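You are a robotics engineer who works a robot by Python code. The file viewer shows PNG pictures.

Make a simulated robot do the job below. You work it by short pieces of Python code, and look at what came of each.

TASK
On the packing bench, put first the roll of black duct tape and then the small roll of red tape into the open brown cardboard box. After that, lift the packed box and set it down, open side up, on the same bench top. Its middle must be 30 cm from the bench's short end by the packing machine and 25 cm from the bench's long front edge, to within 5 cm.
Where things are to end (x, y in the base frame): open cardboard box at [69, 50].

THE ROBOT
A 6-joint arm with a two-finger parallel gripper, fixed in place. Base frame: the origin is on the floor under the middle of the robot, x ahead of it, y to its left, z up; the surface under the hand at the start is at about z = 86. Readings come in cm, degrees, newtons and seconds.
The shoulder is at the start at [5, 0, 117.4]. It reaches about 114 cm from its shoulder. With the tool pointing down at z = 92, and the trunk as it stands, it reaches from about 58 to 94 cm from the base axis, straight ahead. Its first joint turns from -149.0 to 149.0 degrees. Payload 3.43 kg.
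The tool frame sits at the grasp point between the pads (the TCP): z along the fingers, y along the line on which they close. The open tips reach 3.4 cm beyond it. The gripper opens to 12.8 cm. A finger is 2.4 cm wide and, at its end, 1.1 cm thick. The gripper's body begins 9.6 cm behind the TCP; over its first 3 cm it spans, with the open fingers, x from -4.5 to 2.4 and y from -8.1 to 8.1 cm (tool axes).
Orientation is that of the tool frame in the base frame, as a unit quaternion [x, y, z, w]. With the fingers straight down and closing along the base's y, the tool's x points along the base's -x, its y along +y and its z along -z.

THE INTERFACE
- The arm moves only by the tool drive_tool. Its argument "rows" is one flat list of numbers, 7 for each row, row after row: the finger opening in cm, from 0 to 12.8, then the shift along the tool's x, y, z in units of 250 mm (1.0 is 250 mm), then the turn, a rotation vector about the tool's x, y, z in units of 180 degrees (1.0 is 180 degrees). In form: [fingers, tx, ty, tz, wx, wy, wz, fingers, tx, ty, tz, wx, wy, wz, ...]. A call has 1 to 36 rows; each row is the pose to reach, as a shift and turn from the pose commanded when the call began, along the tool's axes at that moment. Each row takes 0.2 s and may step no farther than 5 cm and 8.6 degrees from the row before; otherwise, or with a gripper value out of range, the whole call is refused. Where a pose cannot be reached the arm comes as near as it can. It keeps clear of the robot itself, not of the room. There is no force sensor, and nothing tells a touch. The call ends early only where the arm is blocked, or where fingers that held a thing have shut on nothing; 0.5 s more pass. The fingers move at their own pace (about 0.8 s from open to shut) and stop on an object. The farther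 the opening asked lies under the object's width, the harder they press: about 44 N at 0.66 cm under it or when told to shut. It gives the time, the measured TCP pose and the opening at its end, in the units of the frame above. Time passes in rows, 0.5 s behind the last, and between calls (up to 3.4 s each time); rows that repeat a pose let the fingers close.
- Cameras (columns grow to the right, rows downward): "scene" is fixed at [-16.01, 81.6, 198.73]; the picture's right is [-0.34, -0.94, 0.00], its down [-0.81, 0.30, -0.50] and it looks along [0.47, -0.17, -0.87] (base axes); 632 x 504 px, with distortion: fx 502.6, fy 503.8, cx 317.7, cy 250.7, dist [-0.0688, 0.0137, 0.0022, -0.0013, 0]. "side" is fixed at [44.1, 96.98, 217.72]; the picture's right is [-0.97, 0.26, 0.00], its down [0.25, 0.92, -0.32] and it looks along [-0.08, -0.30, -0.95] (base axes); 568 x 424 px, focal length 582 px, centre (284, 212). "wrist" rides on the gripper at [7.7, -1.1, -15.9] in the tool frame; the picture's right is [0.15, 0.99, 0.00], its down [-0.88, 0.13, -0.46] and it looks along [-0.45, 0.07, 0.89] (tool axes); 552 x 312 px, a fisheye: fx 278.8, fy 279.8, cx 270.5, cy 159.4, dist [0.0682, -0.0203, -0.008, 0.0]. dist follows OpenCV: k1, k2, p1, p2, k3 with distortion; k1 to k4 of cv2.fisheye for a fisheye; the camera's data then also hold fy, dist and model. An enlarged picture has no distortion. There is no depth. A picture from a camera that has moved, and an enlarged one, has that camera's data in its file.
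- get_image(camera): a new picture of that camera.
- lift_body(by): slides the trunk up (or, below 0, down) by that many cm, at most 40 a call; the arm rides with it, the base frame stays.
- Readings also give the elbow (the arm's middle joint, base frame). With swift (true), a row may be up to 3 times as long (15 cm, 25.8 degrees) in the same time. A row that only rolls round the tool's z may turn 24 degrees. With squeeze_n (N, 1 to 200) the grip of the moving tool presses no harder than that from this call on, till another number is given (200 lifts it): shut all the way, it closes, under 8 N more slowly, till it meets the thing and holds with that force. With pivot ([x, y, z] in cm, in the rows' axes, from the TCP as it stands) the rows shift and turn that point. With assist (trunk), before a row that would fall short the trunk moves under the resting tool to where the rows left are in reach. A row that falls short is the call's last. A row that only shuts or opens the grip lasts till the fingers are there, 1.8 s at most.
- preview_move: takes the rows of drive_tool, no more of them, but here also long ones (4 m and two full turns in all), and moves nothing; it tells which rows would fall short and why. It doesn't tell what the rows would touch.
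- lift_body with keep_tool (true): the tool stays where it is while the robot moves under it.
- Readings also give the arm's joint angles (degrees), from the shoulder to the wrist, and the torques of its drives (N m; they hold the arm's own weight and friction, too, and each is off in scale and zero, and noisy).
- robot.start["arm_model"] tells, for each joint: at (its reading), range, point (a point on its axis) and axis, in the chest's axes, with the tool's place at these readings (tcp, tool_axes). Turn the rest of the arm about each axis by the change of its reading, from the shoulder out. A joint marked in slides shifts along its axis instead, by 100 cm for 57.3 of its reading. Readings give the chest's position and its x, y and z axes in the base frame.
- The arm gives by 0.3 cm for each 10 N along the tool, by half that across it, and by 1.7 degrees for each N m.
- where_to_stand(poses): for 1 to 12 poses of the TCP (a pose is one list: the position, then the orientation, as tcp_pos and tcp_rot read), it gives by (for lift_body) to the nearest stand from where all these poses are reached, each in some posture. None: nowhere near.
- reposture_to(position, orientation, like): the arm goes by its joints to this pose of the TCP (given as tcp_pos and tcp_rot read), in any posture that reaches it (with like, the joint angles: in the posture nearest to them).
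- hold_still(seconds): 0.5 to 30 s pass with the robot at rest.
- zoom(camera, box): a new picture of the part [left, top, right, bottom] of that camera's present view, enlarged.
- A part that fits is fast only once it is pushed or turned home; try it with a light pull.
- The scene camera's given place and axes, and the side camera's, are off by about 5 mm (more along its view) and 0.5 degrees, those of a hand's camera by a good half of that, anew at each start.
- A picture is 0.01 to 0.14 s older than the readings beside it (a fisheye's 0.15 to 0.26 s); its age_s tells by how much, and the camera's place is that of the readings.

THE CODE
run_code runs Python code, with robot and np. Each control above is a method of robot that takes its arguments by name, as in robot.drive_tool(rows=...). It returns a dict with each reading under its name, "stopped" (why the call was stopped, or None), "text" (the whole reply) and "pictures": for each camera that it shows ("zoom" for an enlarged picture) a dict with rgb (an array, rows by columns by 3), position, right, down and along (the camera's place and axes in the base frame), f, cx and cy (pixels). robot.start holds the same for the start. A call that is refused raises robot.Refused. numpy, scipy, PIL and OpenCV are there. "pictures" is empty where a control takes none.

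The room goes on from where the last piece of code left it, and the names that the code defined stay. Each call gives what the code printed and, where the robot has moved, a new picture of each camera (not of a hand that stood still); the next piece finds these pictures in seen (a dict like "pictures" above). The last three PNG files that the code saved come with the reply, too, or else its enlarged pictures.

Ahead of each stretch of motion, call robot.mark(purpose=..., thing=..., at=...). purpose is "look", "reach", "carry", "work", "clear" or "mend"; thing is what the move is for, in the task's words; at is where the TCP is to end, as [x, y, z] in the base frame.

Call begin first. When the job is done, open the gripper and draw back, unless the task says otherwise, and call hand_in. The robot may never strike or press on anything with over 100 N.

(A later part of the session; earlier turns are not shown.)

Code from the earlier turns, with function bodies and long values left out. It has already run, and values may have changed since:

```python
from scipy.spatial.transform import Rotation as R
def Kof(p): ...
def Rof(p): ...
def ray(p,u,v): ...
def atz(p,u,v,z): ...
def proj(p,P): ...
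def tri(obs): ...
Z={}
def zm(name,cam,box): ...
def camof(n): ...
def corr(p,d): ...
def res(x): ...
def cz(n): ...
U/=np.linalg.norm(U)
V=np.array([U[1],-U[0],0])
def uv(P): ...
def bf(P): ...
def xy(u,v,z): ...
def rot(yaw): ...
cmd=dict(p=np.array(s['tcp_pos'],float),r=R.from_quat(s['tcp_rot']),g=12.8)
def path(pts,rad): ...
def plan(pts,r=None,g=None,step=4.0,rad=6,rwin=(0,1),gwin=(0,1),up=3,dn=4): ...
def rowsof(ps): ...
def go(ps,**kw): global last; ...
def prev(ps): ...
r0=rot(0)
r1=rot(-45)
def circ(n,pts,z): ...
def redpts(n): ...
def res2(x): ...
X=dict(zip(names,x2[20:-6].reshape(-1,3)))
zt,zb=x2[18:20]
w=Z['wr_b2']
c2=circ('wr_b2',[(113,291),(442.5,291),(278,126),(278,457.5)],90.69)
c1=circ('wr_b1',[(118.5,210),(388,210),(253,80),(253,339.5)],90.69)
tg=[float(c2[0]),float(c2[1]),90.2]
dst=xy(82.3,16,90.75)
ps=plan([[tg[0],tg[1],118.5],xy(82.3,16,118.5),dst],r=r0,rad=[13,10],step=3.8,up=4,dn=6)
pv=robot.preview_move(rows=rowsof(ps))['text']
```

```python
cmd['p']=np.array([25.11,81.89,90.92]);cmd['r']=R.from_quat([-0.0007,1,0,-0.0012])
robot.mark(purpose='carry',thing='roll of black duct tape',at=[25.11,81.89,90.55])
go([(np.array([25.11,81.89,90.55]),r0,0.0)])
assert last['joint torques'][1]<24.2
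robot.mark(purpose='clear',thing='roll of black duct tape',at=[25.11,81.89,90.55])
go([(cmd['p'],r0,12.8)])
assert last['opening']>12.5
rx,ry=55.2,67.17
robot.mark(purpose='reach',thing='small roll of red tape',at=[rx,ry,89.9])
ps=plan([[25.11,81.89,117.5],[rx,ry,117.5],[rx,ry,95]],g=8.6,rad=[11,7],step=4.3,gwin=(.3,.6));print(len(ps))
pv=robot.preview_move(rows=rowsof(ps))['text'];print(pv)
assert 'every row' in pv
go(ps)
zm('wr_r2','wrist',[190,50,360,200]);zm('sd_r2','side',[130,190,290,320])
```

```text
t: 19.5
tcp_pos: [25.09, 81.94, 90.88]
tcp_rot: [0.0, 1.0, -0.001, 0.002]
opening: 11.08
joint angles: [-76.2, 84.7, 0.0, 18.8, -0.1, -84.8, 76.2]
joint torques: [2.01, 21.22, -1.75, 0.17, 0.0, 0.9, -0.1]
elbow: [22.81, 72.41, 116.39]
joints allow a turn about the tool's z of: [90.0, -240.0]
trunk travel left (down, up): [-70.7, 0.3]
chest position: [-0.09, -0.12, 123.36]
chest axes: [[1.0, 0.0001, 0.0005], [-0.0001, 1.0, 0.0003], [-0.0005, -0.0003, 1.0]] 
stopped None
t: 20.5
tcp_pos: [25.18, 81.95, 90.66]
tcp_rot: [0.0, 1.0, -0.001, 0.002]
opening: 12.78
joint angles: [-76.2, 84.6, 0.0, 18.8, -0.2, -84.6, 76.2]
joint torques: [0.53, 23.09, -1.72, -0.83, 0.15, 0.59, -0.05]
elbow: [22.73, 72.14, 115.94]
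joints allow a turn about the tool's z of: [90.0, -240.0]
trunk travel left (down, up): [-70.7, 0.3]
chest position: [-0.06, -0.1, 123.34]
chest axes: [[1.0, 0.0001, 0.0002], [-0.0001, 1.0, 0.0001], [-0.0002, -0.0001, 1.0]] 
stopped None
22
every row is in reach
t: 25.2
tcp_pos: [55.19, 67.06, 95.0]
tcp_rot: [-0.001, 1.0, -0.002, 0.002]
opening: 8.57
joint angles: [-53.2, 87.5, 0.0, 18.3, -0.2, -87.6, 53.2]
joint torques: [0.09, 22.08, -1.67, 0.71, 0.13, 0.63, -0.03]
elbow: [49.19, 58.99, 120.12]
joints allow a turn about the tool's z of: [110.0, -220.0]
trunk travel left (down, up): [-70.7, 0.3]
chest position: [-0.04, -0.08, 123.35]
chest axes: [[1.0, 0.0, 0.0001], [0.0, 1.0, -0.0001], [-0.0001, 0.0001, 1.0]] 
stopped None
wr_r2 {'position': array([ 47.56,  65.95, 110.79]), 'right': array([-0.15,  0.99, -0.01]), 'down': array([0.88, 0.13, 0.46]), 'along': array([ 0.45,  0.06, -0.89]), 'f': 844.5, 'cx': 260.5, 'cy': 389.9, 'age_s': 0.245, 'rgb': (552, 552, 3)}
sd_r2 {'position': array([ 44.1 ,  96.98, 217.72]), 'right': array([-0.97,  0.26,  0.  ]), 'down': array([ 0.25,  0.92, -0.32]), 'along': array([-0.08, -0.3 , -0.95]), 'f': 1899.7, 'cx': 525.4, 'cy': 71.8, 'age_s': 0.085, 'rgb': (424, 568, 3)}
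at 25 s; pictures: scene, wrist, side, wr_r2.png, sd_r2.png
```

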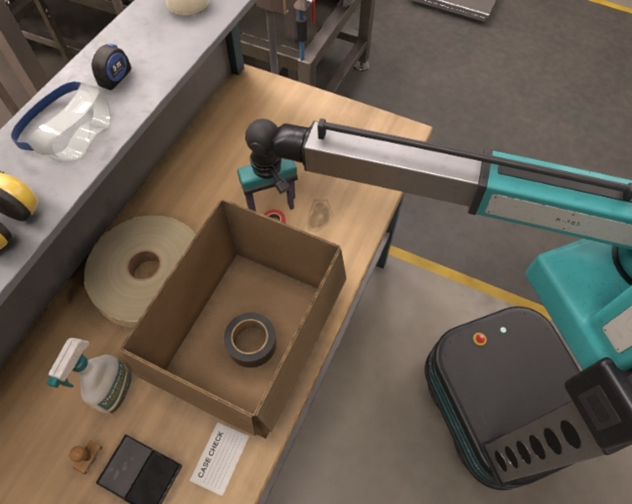

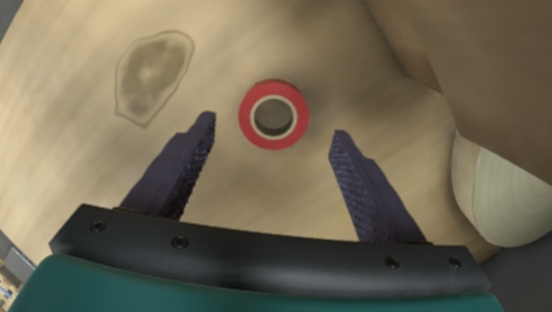

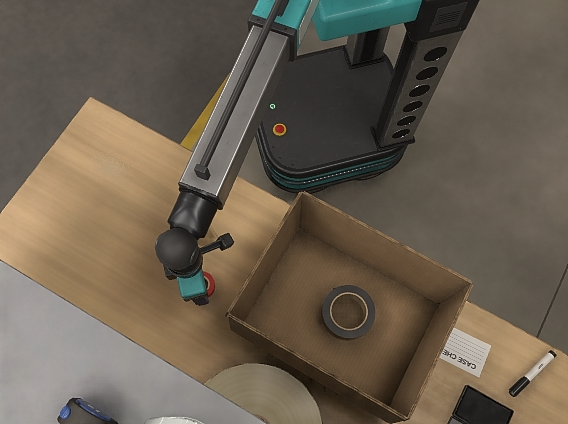

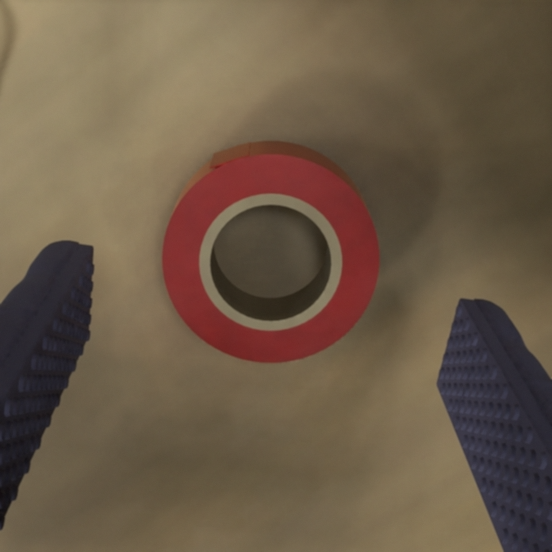

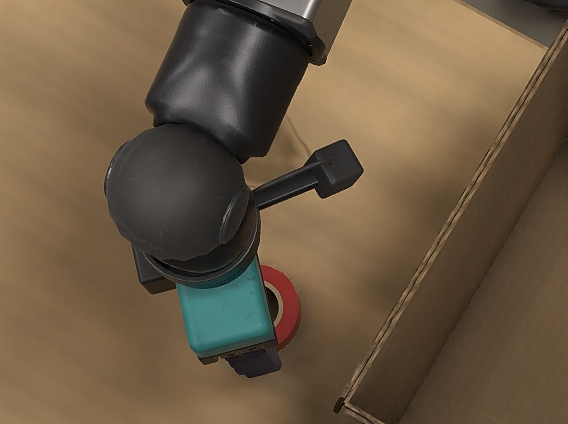

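```python
c=circ('wr_r2',[(163,258),(380.5,258),(272,154),(272,362.5)],87.8);print(c)
assert np.linalg.norm(c[:2]-[rx,ry])<.5
cmd['p']=np.array([55.22,67.08,94.96]);cmd['r']=R.from_quat([-0.0007,1,-0.0015,0.002])
tg=[float(c[0]+rx)/2,float(c[1]+ry)/2,89.8]
robot.mark(purpose='reach',thing='small roll of red tape',at=tg)
ps=plan([tg],r=r0,step=2.6)
ps+=[(ps[-1][0],ps[-1][1],0.0)]
go(ps)
zm('wr_r3','wrist',[190,60,360,210])
```

```text
[55.15 67.14  6.08]
t: 28.0
tcp_pos: [55.1, 67.18, 89.71]
tcp_rot: [0.002, 1.0, 0.0, 0.0]
opening: 5.98
joint angles: [-53.3, 84.0, 0.0, 18.5, 0.1, -84.0, 53.5]
joint torques: [0.39, 22.95, -1.58, -1.12, 0.14, 0.56, -0.01]
elbow: [49.35, 59.1, 115.3]
joints allow a turn about the tool's z of: [110.0, -220.0]
trunk travel left (down, up): [-70.7, 0.3]
chest position: [-0.04, -0.09, 123.35]
chest axes: [[1.0, 0.0, 0.0001], [0.0, 1.0, 0.0], [-0.0001, 0.0, 1.0]] 
stopped None
wr_r3 {'position': array([ 47.37,  66.11, 105.64]), 'right': array([-0.14,  0.99,  0.  ]), 'down': array([0.88, 0.13, 0.46]), 'along': array([ 0.45,  0.07, -0.89]), 'f': 851.5, 'cx': 260.4, 'cy': 357.2, 'age_s': 0.237, 'rgb': (552, 552, 3)}
at 28 s; pictures: scene, wrist, side, wr_r3.png
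```

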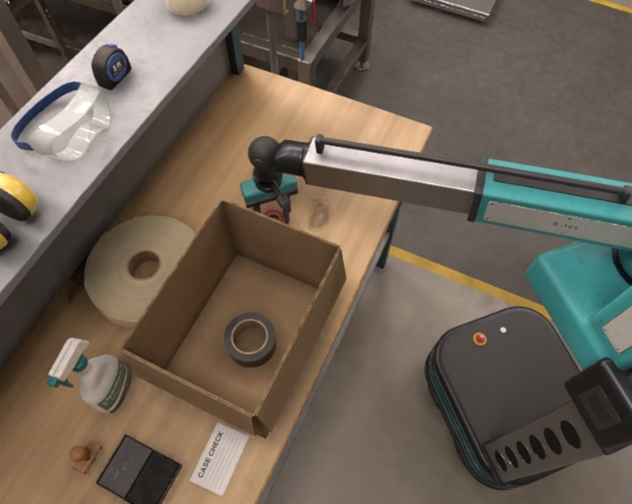

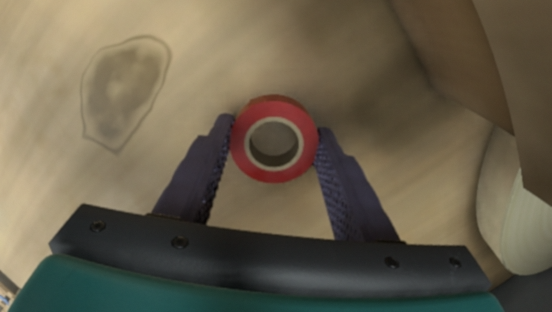

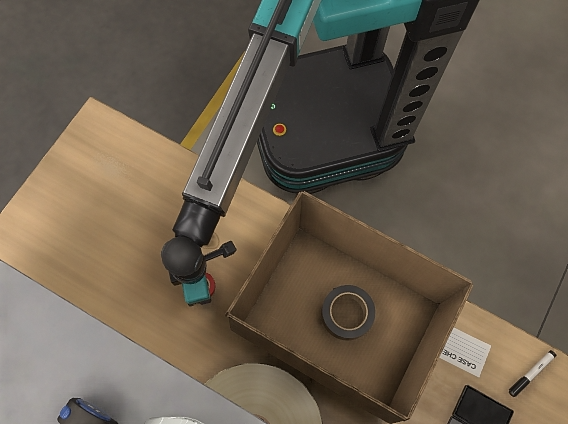

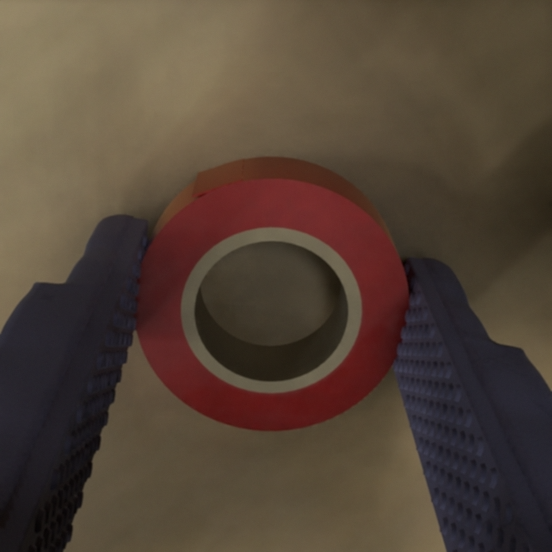

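```python
cmd['p']=np.array([55.12,67.17,89.74]);cmd['r']=R.from_quat([0.0012,1,0,0])
dst=xy(71,19,90.4)
robot.mark(purpose='carry',thing='small roll of red tape',at=[float(v) for v in dst])
ps=plan([[55.12,67.17,118],xy(71,19,118),dst],r=r1,rwin=(.18,.72),rad=[9,8],step=3.8,up=4,dn=6);print(len(ps))
pv=robot.preview_move(rows=rowsof(ps))['text'];print(pv)
assert 'every row' in pv
go(ps)
zm('sd_in','side',[210,170,420,380]);zm('sc_in','scene',[170,190,370,390]);zm('wr_r4','wrist',[190,60,360,210])
```

```text
24
every row is in reach
t: 33.2
tcp_pos: [35.28, 76.09, 90.64]
tcp_rot: [0.383, 0.924, 0.0, -0.001]
opening: 5.98
joint angles: [-68.2, 84.4, 0.0, 17.4, 0.2, -84.5, 113.2]
joint torques: [0.63, 22.18, -1.52, -0.57, 0.13, 0.69, -0.07]
elbow: [31.79, 67.02, 116.19]
joints allow a turn about the tool's z of: [60.0, -280.0]
trunk travel left (down, up): [-70.7, 0.3]
chest position: [-0.05, -0.08, 123.35]
chest axes: [[1.0, 0.0, 0.0001], [0.0, 1.0, -0.0001], [-0.0001, 0.0001, 1.0]] 
stopped None
sd_in {'position': array([ 44.1 ,  96.98, 217.72]), 'right': array([-0.97,  0.26,  0.  ]), 'down': array([ 0.25,  0.92, -0.32]), 'along': array([-0.08, -0.3 , -0.95]), 'f': 1176.0, 'cx': 221.4, 'cy': 84.8, 'age_s': 0.062, 'rgb': (424, 568, 3)}
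sc_in {'position': array([-16.01,  81.6 , 198.73]), 'right': array([-0.34, -0.94,  0.  ]), 'down': array([-0.81,  0.3 , -0.5 ]), 'along': array([ 0.47, -0.17, -0.87]), 'f': 1260.2, 'cx': 436.7, 'cy': 153.0, 'age_s': 0.09, 'rgb': (504, 632, 3)}
wr_r4 {'position': array([ 29.1 ,  80.76, 106.49]), 'right': array([ 0.59,  0.8 , -0.  ]), 'down': array([ 0.72, -0.53,  0.45]), 'along': array([ 0.36, -0.27, -0.89]), 'f': 851.5, 'cx': 260.4, 'cy': 357.2, 'age_s': 0.256, 'rgb': (552, 552, 3)}
at 33 s; pictures: scene, wrist, side, sd_in.png, sc_in.png, wr_r4.png
```

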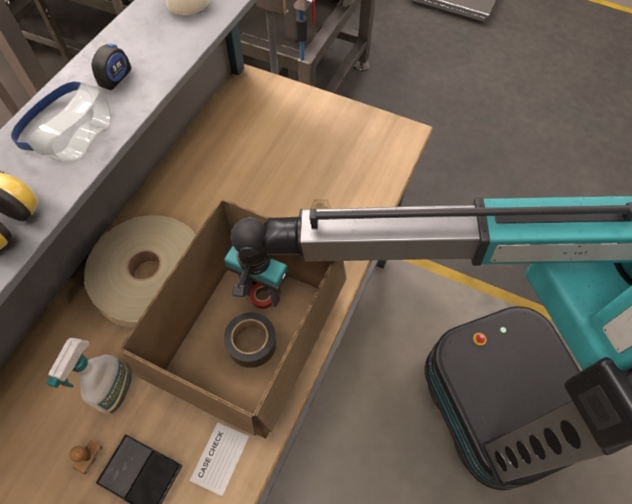

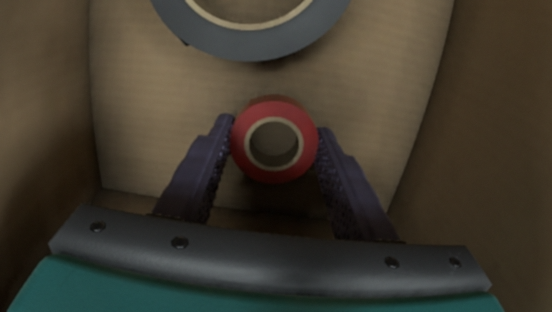

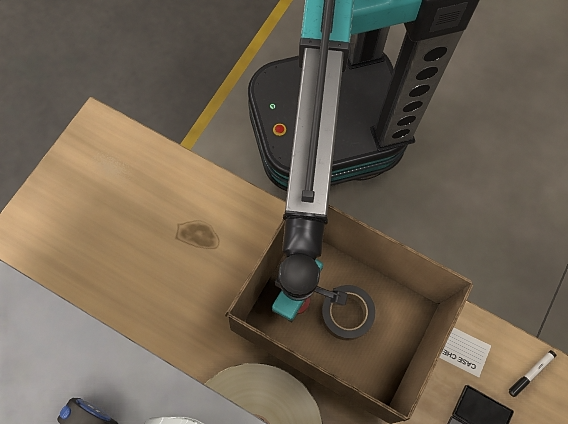

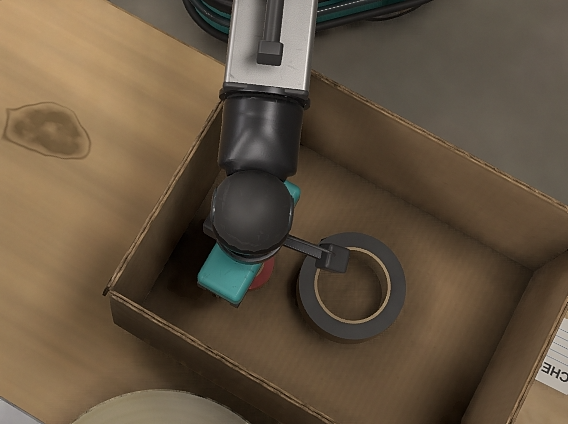

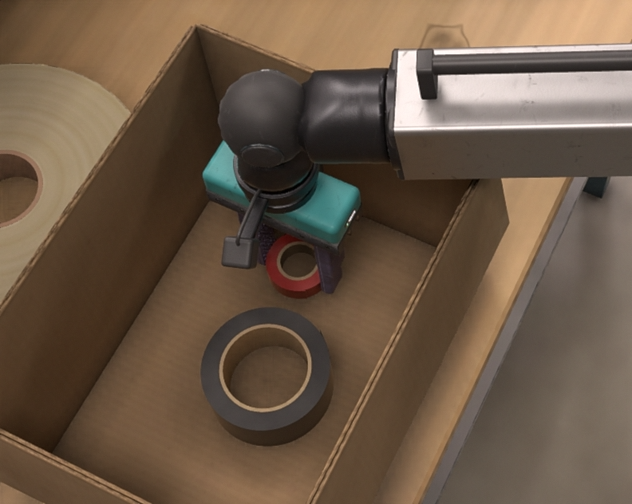

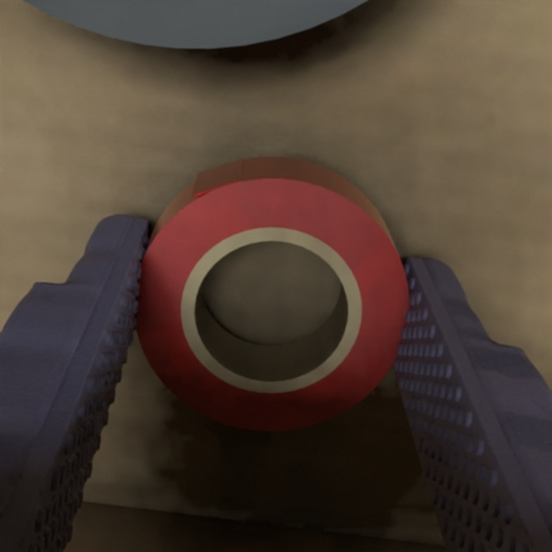

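```python
robot.mark(purpose='clear',thing='small roll of red tape',at=[float(v) for v in dst])
go([(cmd['p'],r1,8.0)])
assert last['opening']>7.7
cmd['p']=(cmd['p']+np.array(last['tcp_pos']))/2
gp=xy(81.4,2.9,107)
robot.mark(purpose='reach',thing='open cardboard box',at=[float(v) for v in gp])
ps=plan([xy(71,19,118.5),xy(81.4,2.9,118.5),xy(81.4,2.9,115)],g=7.0,gwin=(.4,.7),rad=[14,3.3],step=4.2);print(len(ps),[uv(p) for p,_,_ in ps])
pv=robot.preview_move(rows=rowsof(ps))['text'];print(pv)
assert 'every row' in pv
go(ps)
zm('wr_w1','wrist',[170,20,380,230]);zm('sc_w1','scene',[200,200,400,400])
```

```text
t: 34.0
tcp_pos: [35.26, 76.09, 90.62]
tcp_rot: [0.383, 0.924, 0.0, -0.001]
opening: 8.0
joint angles: [-68.2, 84.4, 0.0, 17.4, 0.2, -84.5, 113.2]
joint torques: [0.58, 22.26, -1.63, -0.99, 0.13, 0.56, -0.08]
elbow: [31.79, 67.02, 116.19]
joints allow a turn about the tool's z of: [60.0, -280.0]
trunk travel left (down, up): [-70.7, 0.3]
chest position: [-0.05, -0.08, 123.35]
chest axes: [[1.0, 0.0, 0.0001], [0.0, 1.0, -0.0001], [-0.0001, 0.0001, 1.0]] 
stopped None
15 [array([71.01, 19.03, 91.49]), array([71.01, 19.03, 93.45]), array([71.01, 19.03, 96.39]), array([ 71.01,  19.02, 100.31]), array([ 71.01,  19.02, 104.23]), array([ 71.11,  18.85, 108.15]), array([ 71.54,  18.18, 111.98]), array([ 72.49,  16.69, 115.45]), array([ 74.16,  14.11, 117.81]), array([ 76.24,  10.89, 118.5 ]), array([ 78.37,   7.59, 118.5 ]), array([ 80.07,   4.96, 118.44]), array([ 81.13,   3.32, 117.26]), array([ 81.38,   2.93, 115.78]), array([ 81.4,   2.9, 115. ])]
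every row is in reach
t: 37.4
tcp_pos: [16.69, 71.8, 115.21]
tcp_rot: [0.383, 0.924, 0.001, -0.003]
opening: 6.88
joint angles: [-80.7, 102.9, 0.0, 12.9, 0.2, -102.8, 125.7]
joint torques: [0.88, 19.92, -1.53, 7.79, 0.19, 0.71, -0.08]
elbow: [15.56, 62.1, 137.53]
joints allow a turn about the tool's z of: [40.0, -290.0]
trunk travel left (down, up): [-70.7, 0.3]
chest position: [-0.06, -0.08, 123.35]
chest axes: [[1.0, 0.0, 0.0002], [0.0, 1.0, -0.0001], [-0.0002, 0.0001, 1.0]] 
stopped None
wr_w1 {'position': array([ 10.56,  76.46, 131.12]), 'right': array([0.6, 0.8, 0. ]), 'down': array([ 0.72, -0.53,  0.45]), 'along': array([ 0.36, -0.27, -0.89]), 'f': 653.4, 'cx': 262.8, 'cy': 371.4, 'age_s': 0.261, 'rgb': (552, 552, 3)}
sc_w1 {'position': array([-16.01,  81.6 , 198.73]), 'right': array([-0.34, -0.94,  0.  ]), 'down': array([-0.81,  0.3 , -0.5 ]), 'along': array([ 0.47, -0.17, -0.87]), 'f': 1261.8, 'cx': 360.6, 'cy': 127.7, 'age_s': 0.095, 'rgb': (504, 632, 3)}
at 37 s; pictures: scene, wrist, side, wr_w1.png, sc_w1.png
```

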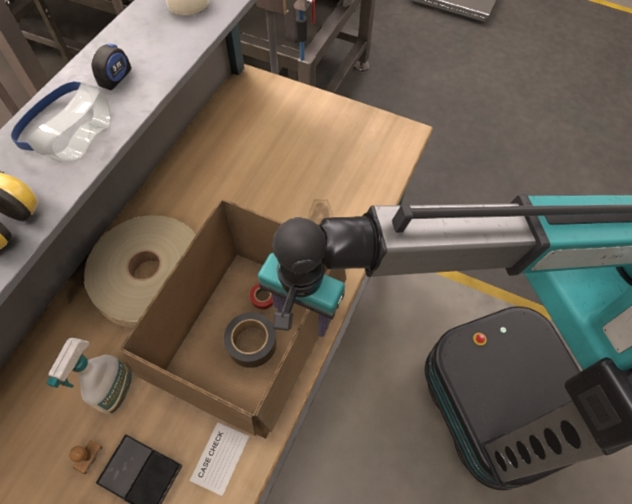

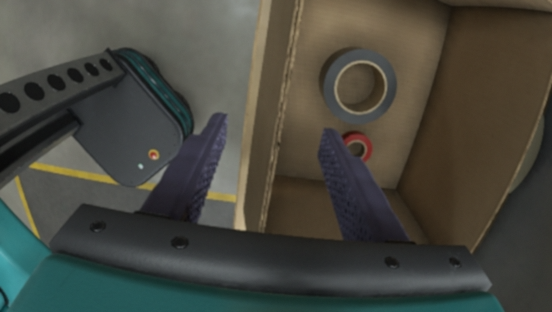

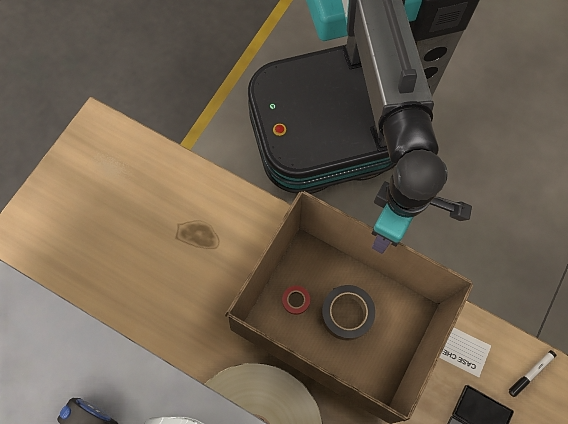

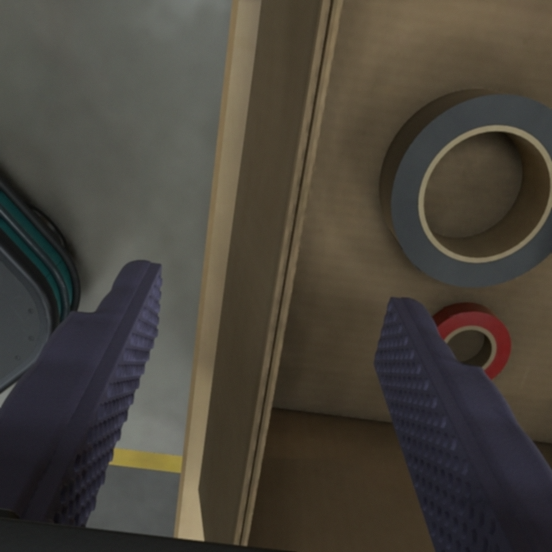

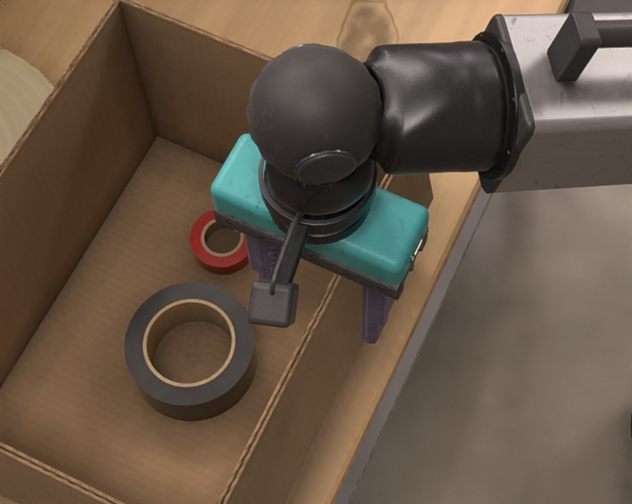

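```python
w=cz('wr_w1')
print([uv(atz(w,u,v,zb)) for u,v in [(343,0),(322,0),(248,544),(233,544)]],[uv(atz(w,u,v,98)) for u,v in [(261,0),(199,484)]],uv(last['tcp_pos']))
vin=np.mean([uv(atz(w,u,v,zb))[1] for u,v in [(343,0),(248,544)]]);assert abs(vin-3.7)<.6
cmd['p']=np.array([16.66,71.84,115.18]);cmd['r']=R.from_quat([0.383,0.924,0.001,-0.0027])
gp=xy(81.4,(vin+3.7)/2-0.85,107)
robot.mark(purpose='reach',thing='open cardboard box',at=[float(v) for v in gp])
ps=plan([gp],r=r1,step=3.0)
ps+=[(ps[-1][0],ps[-1][1],0.0)]
go(ps)
zm('wr_w2','wrist',[170,20,380,230]);zm('sc_w2','scene',[200,240,400,440])
```

```text
[array([ 90.02,   3.82, 110.07]), array([ 89.94,   3.25, 110.07]), array([ 70.4 ,   3.85, 110.07]), array([ 70.31,   3.24, 110.07])] [array([90.31,  1.41, 98.  ]), array([64.07,  1.37, 98.  ])] [ 81.14   2.91 115.21]
t: 40.1
tcp_pos: [16.41, 72.19, 106.93]
tcp_rot: [0.382, 0.924, -0.003, -0.001]
opening: 1.59
joint angles: [-81.0, 96.5, 0.0, 12.4, 0.1, -96.8, 126.0]
joint torques: [1.22, 20.36, -1.88, 4.45, 0.02, 0.71, -0.12]
elbow: [14.82, 62.51, 130.8]
joints allow a turn about the tool's z of: [40.0, -290.0]
trunk travel left (down, up): [-70.7, 0.3]
chest position: [-0.05, -0.07, 123.35]
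chest axes: [[1.0, 0.0, 0.0001], [0.0, 1.0, -0.0001], [-0.0001, 0.0001, 1.0]] 
stopped None
wr_w2 {'position': array([ 10.15,  76.77, 122.79]), 'right': array([ 0.59,  0.8 , -0.  ]), 'down': array([ 0.72, -0.53,  0.45]), 'along': array([ 0.36, -0.27, -0.89]), 'f': 653.4, 'cx': 262.8, 'cy': 371.4, 'age_s': 0.237, 'rgb': (552, 552, 3)}
sc_w2 {'position': array([-16.01,  81.6 , 198.73]), 'right': array([-0.34, -0.94,  0.  ]), 'down': array([-0.81,  0.3 , -0.5 ]), 'along': array([ 0.47, -0.17, -0.87]), 'f': 1258.2, 'cx': 360.5, 'cy': 26.8, 'age_s': 0.104, 'rgb': (504, 632, 3)}
at 40 s; pictures: scene, wrist, side, wr_w2.png, sc_w2.png
```

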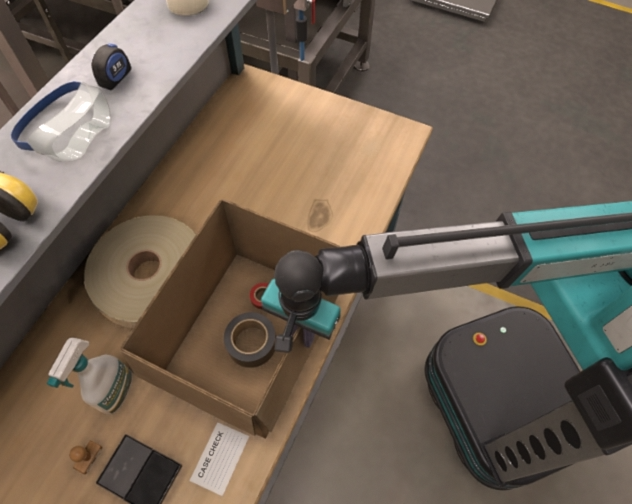

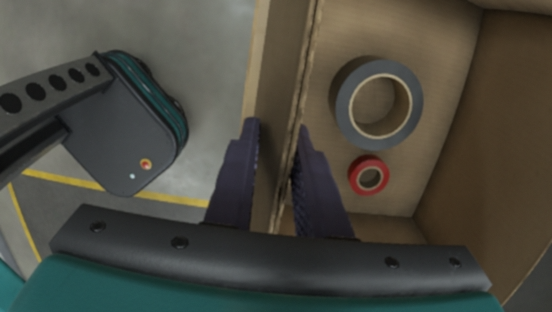

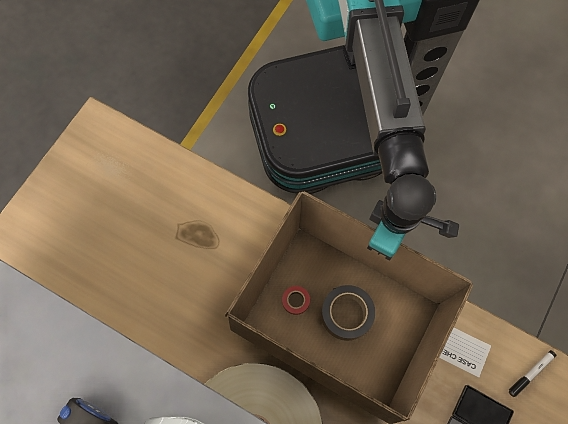

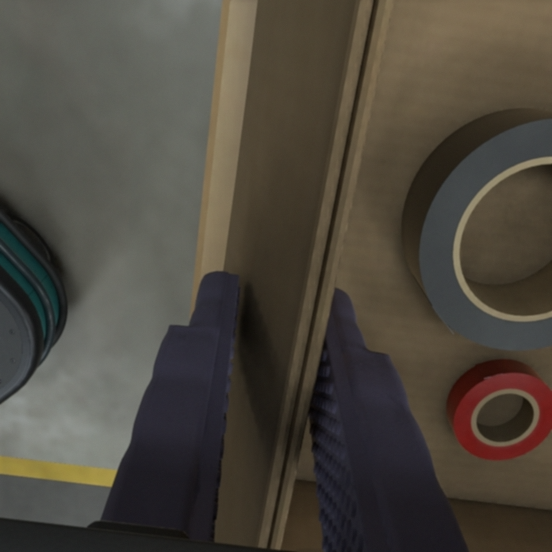

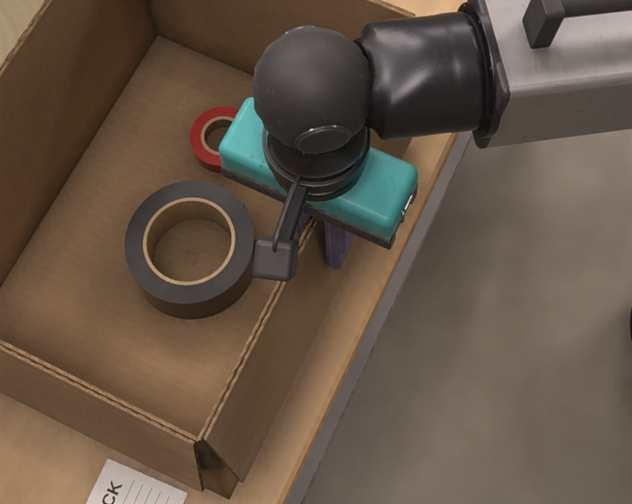

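```python
ctr=(X['A']+X['B']+X['C']+X['D'])/4
goal=np.array([68.7,50.6]);print(ctr,X['K']+30*U+25*V)
end=np.r_[gp[:2]+goal-ctr[:2],107];print(end,uv(end))
robot.mark(purpose='carry',thing='packed box',at=[float(v) for v in end])
cmd['r']=R.from_quat([0.3824,0.924,-0.002,-0.001])
go(plan([gp+[0,0,7]],r=r1,step=1.8,up=3,dn=2))
zm('wr_w3','wrist',[170,20,380,230]);zm('sc_w3','scene',[90,180,370,460]);zm('sd_w3','side',[200,170,510,424])
```

```text
[ 26.74  82.2  110.07] [68.47 50.99 85.99]
[ 58.47  40.39 107.  ] [ 29.38  10.21 107.  ]
t: 41.9
tcp_pos: [16.39, 72.13, 113.95]
tcp_rot: [0.383, 0.924, 0.0, -0.001]
opening: 1.59
joint angles: [-81.0, 101.9, 0.0, 12.9, 0.2, -101.9, 126.0]
joint torques: [0.67, 23.78, -1.29, 8.74, -0.28, 1.06, -0.04]
elbow: [14.95, 62.27, 136.45]
joints allow a turn about the tool's z of: [40.0, -290.0]
trunk travel left (down, up): [-70.7, 0.3]
chest position: [-0.06, 0.03, 123.24]
chest axes: [[1.0, 0.0, 0.0001], [0.0, 1.0, -0.0004], [-0.0001, 0.0004, 1.0]] 
stopped None
wr_w3 {'position': array([ 10.22,  76.57, 130.04]), 'right': array([ 0.6,  0.8, -0. ]), 'down': array([ 0.72, -0.53,  0.45]), 'along': array([ 0.36, -0.27, -0.89]), 'f': 653.4, 'cx': 262.8, 'cy': 371.4, 'age_s': 0.248, 'rgb': (552, 552, 3)}
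sc_w3 {'position': array([-16.01,  81.6 , 198.73]), 'right': array([-0.34, -0.94,  0.  ]), 'down': array([-0.81,  0.3 , -0.5 ]), 'along': array([ 0.47, -0.17, -0.87]), 'f': 889.7, 'cx': 474.8, 'cy': 127.1, 'age_s': 0.049, 'rgb': (504, 632, 3)}
sd_w3 {'position': array([ 44.1 ,  96.98, 217.72]), 'right': array([-0.97,  0.26,  0.  ]), 'down': array([ 0.25,  0.92, -0.32]), 'along': array([-0.08, -0.3 , -0.95]), 'f': 972.3, 'cx': 165.5, 'cy': 70.1, 'age_s': 0.088, 'rgb': (424, 568, 3)}
at 42 s; pictures: scene, wrist, side, wr_w3.png, sc_w3.png, sd_w3.png
```

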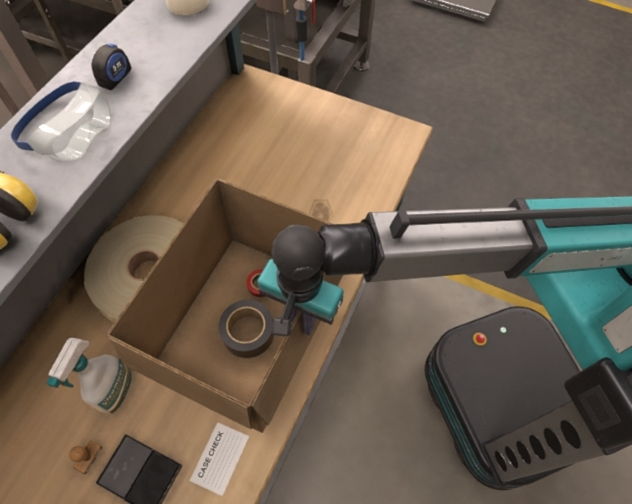

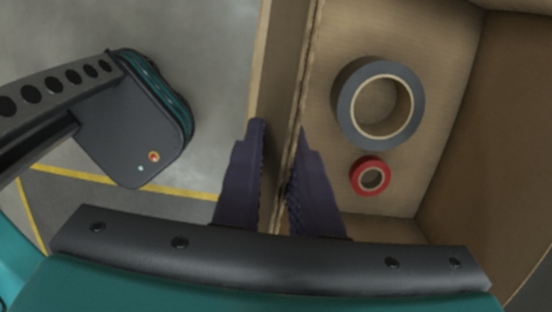

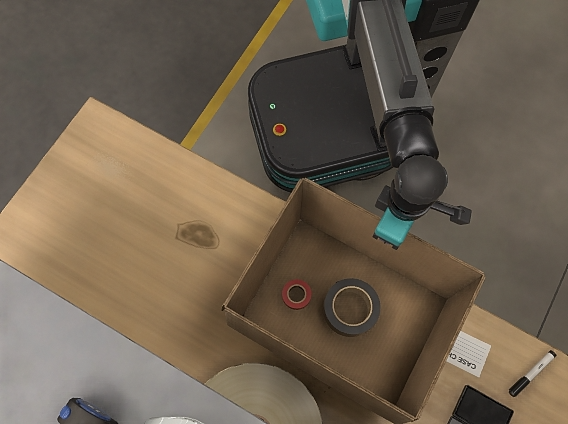

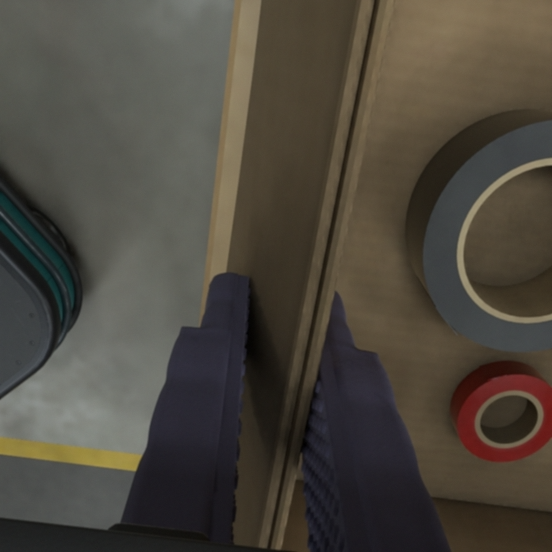

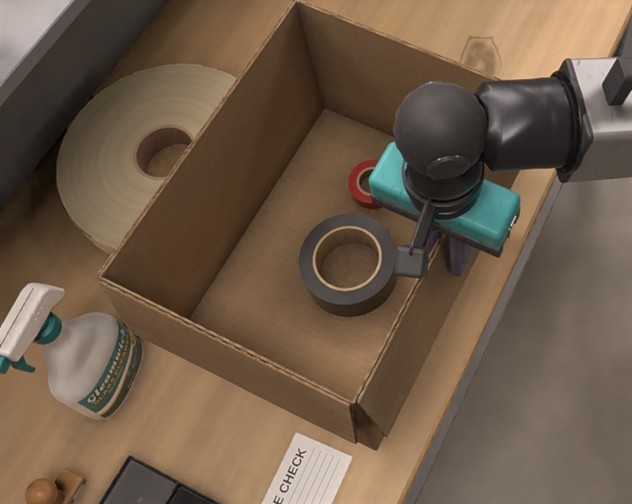

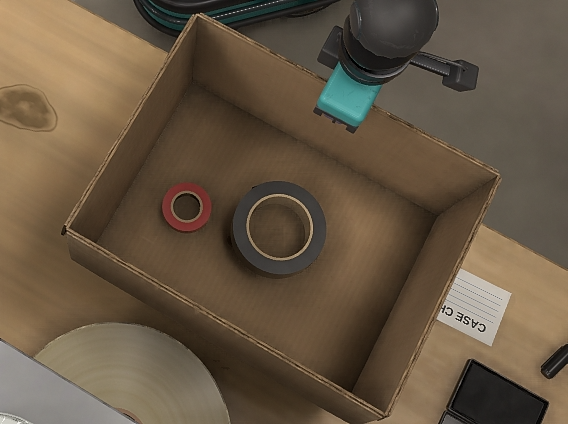

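```python
for n,o in dict(B=[(cz('sd_w3'),70,228),(cz('sc_w3'),297,4)],C=[(cz('sd_w3'),385,412),(cz('sc_w3'),103,275)],D=[(cz('sd_w3'),497,177),(cz('sc_w3'),355,400)]).items(): print(n,uv(tri(o)[0]))
cmd['r']=R.from_quat([0.3828,0.924,-0.0005,-0.0005]);cmd['p']=np.array([16.43,72.05,114.03])
end[2]=106.8;eu=uv(end)
robot.mark(purpose='carry',thing='packed box',at=[float(v) for v in end])
ps=plan([xy(54,3,114),xy(eu[0],eu[1],113.5),end],r=r1,rad=[12,5],step=3.0,up=4,dn=7);print(len(ps))
pv=robot.preview_move(rows=rowsof(ps))['text'];print(pv)
assert 'every row' in pv
go(ps)
zm('wr_w4','wrist',[170,20,380,230]);zm('sc_w4','scene',[180,20,440,260]);zm('sd_w4','side',[0,60,280,340])
```

```text
B [ 63.13  30.89 116.76]
C [ 99.3   30.93 117.41]
D [ 99.41   3.68 116.88]
25
every row is in reach
t: 47.1
tcp_pos: [58.54, 40.42, 107.01]
tcp_rot: [0.382, 0.924, 0.003, 0.002]
opening: 1.59
joint angles: [-37.1, 97.2, 0.0, 8.8, 0.0, -96.8, 82.1]
joint torques: [1.23, 21.69, -1.16, 5.36, 0.39, 1.36, -0.13]
elbow: [50.45, 34.46, 130.38]
joints allow a turn about the tool's z of: [90.0, -250.0]
trunk travel left (down, up): [-70.7, 0.3]
chest position: [-0.03, 0.01, 123.25]
chest axes: [[1.0, 0.0, -0.0002], [0.0, 1.0, -0.0001], [0.0002, 0.0001, 1.0]] 
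stopped None
wr_w4 {'position': array([ 52.04,  44.93, 122.75]), 'right': array([0.6 , 0.8 , 0.01]), 'down': array([ 0.71, -0.53,  0.46]), 'along': array([ 0.37, -0.27, -0.89]), 'f': 653.4, 'cx': 262.8, 'cy': 371.4, 'age_s': 0.25, 'rgb': (552, 552, 3)}
sc_w4 {'position': array([-16.01,  81.6 , 198.73]), 'right': array([-0.34, -0.94,  0.  ]), 'down': array([-0.81,  0.3 , -0.5 ]), 'along': array([ 0.47, -0.17, -0.87]), 'f': 1036.1, 'cx': 331.7, 'cy': 485.2, 'age_s': 0.084, 'rgb': (504, 632, 3)}
sd_w4 {'position': array([ 44.1 ,  96.98, 217.72]), 'right': array([-0.97,  0.26,  0.  ]), 'down': array([ 0.25,  0.92, -0.32]), 'along': array([-0.08, -0.3 , -0.95]), 'f': 882.0, 'cx': 430.1, 'cy': 230.2, 'age_s': 0.056, 'rgb': (424, 568, 3)}
at 47 s; pictures: scene, wrist, side, wr_w4.png, sc_w4.png, sd_w4.png
```

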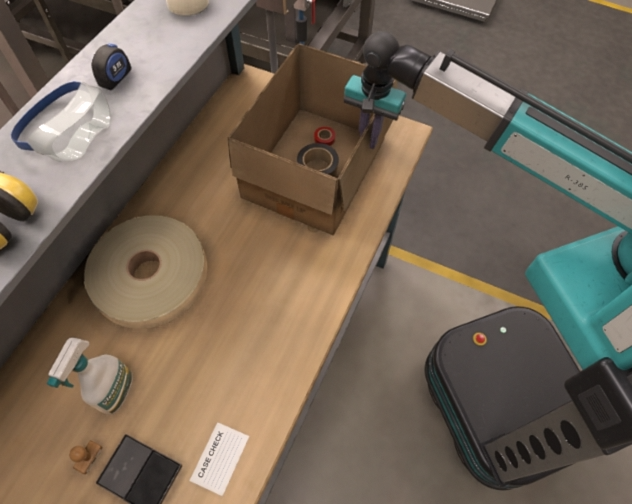

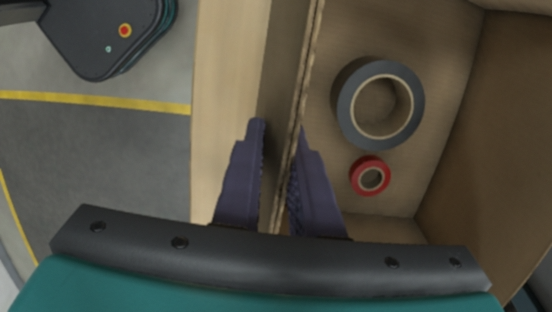

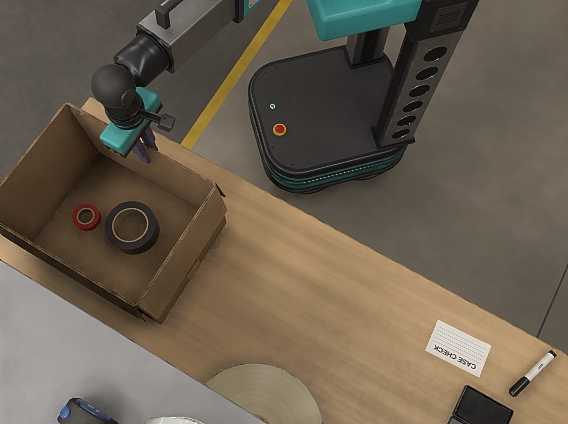

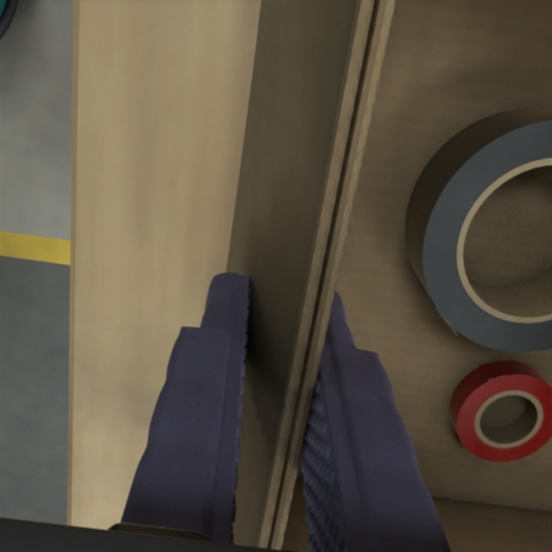

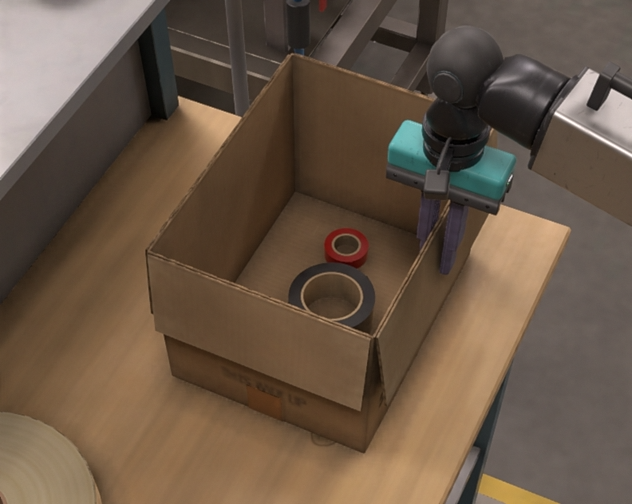

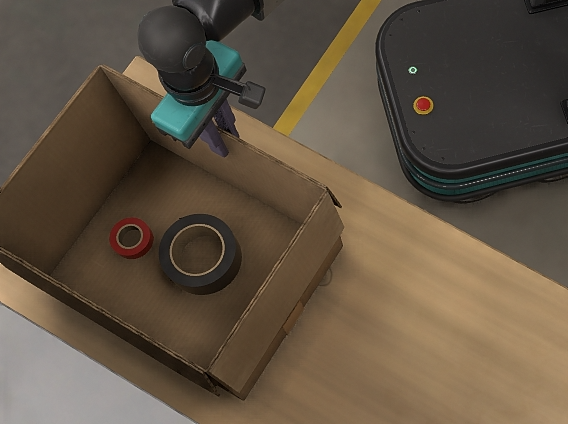

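```python
cs=[atz(cz('sd_w4'),103,69,zb),atz(cz('sc_w4'),292,56,zb),atz(cz('sc_w4'),151,249,zb),atz(cz('sd_w4'),208,369,zb),atz(cz('sc_w4'),373,335,zb),atz(cz('sd_w4'),324,191,zb)]
print([uv(c) for c in cs]);m=(cs[0]+cs[1]+(cs[2]+cs[3])/2+(cs[4]+cs[5])/2)/4;print(m,uv(m))
assert np.linalg.norm(m[:2]-goal)<1.5
robot.mark(purpose='carry',thing='packed box',at=[float(end[0]),float(end[1]),106.6])
go([(end-[0,0,.2],r1,0.0)])
robot.mark(purpose='clear',thing='packed box',at=[float(v) for v in xy(eu[0],eu[1]-3,125)])
go([(cmd['p'],r1,7.0)])
assert last['opening']>6.5
ps=plan([xy(eu[0],eu[1],118),xy(eu[0],eu[1]-3,125)],rad=4,step=4)
pv=robot.preview_move(rows=rowsof(ps))['text'];print(pv)
assert 'every row' in pv
go(ps)
zm('sc_e','scene',[180,20,440,260]);zm('sd_e','side',[0,60,280,340])
```

```text
[array([ 11.51,  11.06, 110.07]), array([ 10.92,  38.34, 110.07]), array([ 46.78,  38.44, 110.07]), array([ 47.34,  38.05, 110.07]), array([ 47.18,  11.03, 110.07]), array([ 47.3 ,  11.16, 110.07])]
[ 68.84  50.5  110.07] [ 29.18  24.68 110.07]
t: 47.5
tcp_pos: [58.5, 40.4, 107.01]
tcp_rot: [0.382, 0.924, 0.003, 0.002]
opening: 1.59
joint angles: [-37.0, 97.1, 0.0, 8.8, 0.0, -96.7, 82.1]
joint torques: [1.81, 17.6, -1.87, 4.71, -0.03, 1.45, -0.16]
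elbow: [50.66, 33.94, 130.31]
joints allow a turn about the tool's z of: [90.0, -250.0]
trunk travel left (down, up): [-70.7, 0.3]
chest position: [-0.1, 0.0, 123.26]
chest axes: [[1.0, 0.0, 0.0004], [0.0, 1.0, -0.0001], [-0.0004, 0.0001, 1.0]] 
stopped None
t: 48.5
tcp_pos: [58.52, 40.48, 106.71]
tcp_rot: [0.383, 0.924, 0.001, 0.002]
opening: 6.99
joint angles: [-37.1, 96.9, 0.0, 8.8, -0.1, -96.7, 82.1]
joint torques: [0.4, 18.92, -1.74, 4.19, 0.17, 0.58, -0.05]
elbow: [50.59, 34.65, 129.8]
joints allow a turn about the tool's z of: [90.0, -250.0]
trunk travel left (down, up): [-70.7, 0.3]
chest position: [-0.04, 0.0, 123.24]
chest axes: [[1.0, 0.0, -0.0001], [0.0, 1.0, -0.0001], [0.0001, 0.0001, 1.0]] 
stopped None
every row is in reach
t: 50.7
tcp_pos: [56.24, 38.2, 125.08]
tcp_rot: [0.383, 0.924, 0.002, 0.002]
opening: 6.99
joint angles: [-36.7, 112.6, 0.0, 9.8, -0.1, -112.4, 81.7]
joint torques: [0.22, 17.53, -1.75, 12.02, 0.07, 0.54, -0.12]
elbow: [48.98, 32.73, 145.87]
joints allow a turn about the tool's z of: [90.0, -30.0]
trunk travel left (down, up): [-70.7, 0.3]
chest position: [-0.06, 0.0, 123.25]
chest axes: [[1.0, 0.0, 0.0001], [0.0, 1.0, -0.0001], [-0.0001, 0.0001, 1.0]] 
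stopped None
sc_e {'position': array([-16.01,  81.6 , 198.73]), 'right': array([-0.34, -0.94,  0.  ]), 'down': array([-0.81,  0.3 , -0.5 ]), 'along': array([ 0.47, -0.17, -0.87]), 'f': 1036.1, 'cx': 331.7, 'cy': 485.2, 'age_s': 0.074, 'rgb': (504, 632, 3)}
sd_e {'position': array([ 44.1 ,  96.98, 217.72]), 'right': array([-0.97,  0.26,  0.  ]), 'down': array([ 0.25,  0.92, -0.32]), 'along': array([-0.08, -0.3 , -0.95]), 'f': 882.0, 'cx': 430.1, 'cy': 230.2, 'age_s': 0.046, 'rgb': (424, 568, 3)}
at 51 s; pictures: scene, wrist, side, sc_e.png, sd_e.png
```

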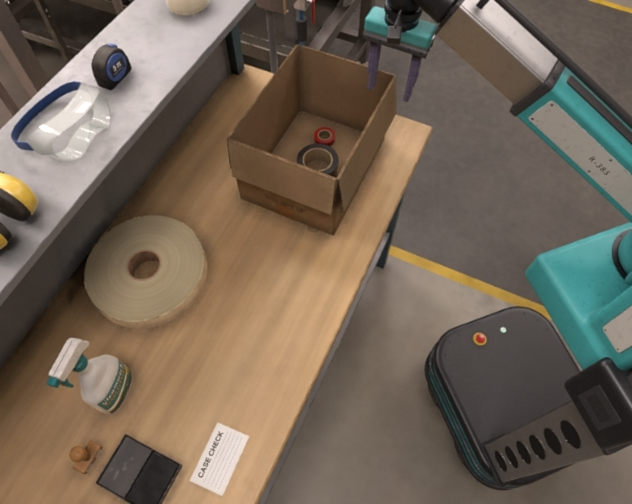

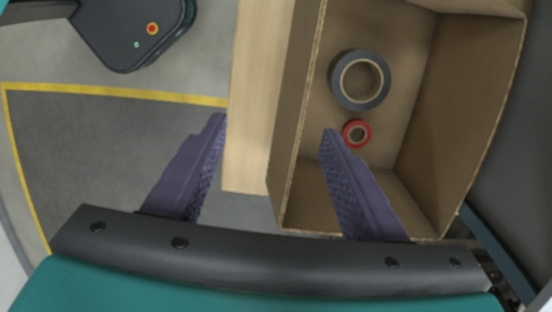

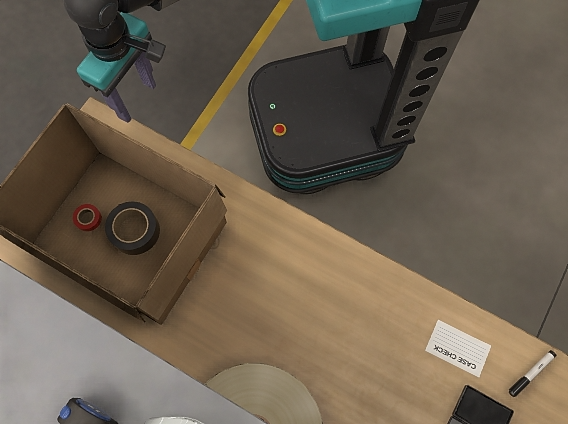

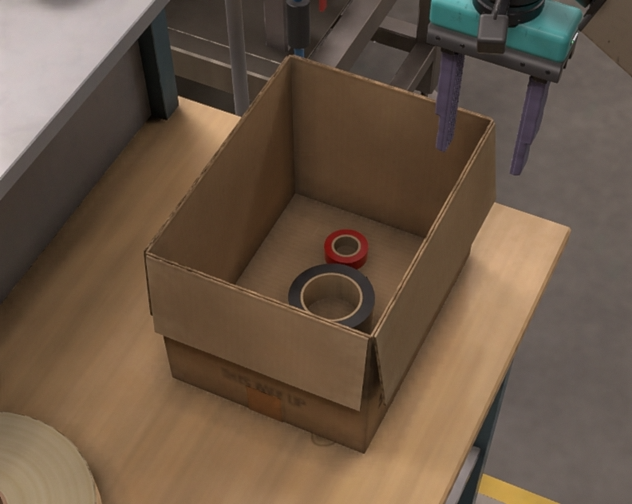

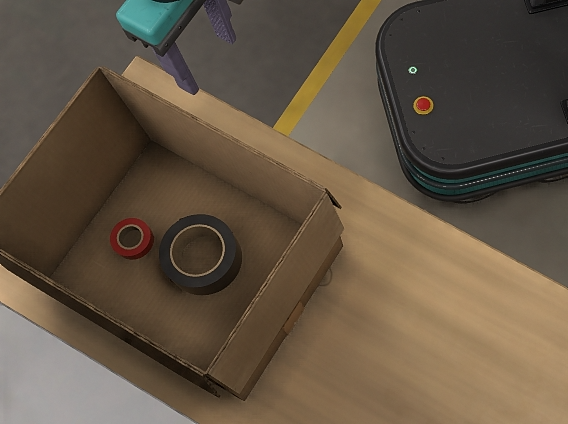

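```python
cs=np.array([atz(cz('sc_e'),u,v,zb) for u,v in [(291,57),(491,121),(372,336),(150,250)]]);m=cs.mean(0)
print(m,uv(m)[:2]-uv(X['K'])[:2])
```

```text
[ 68.92  50.54 110.07] [29.36 25.  ]
at 51 s; pictures: none, as the robot has not moved
```

Request:
hand_in()

```text
Handed in.
```

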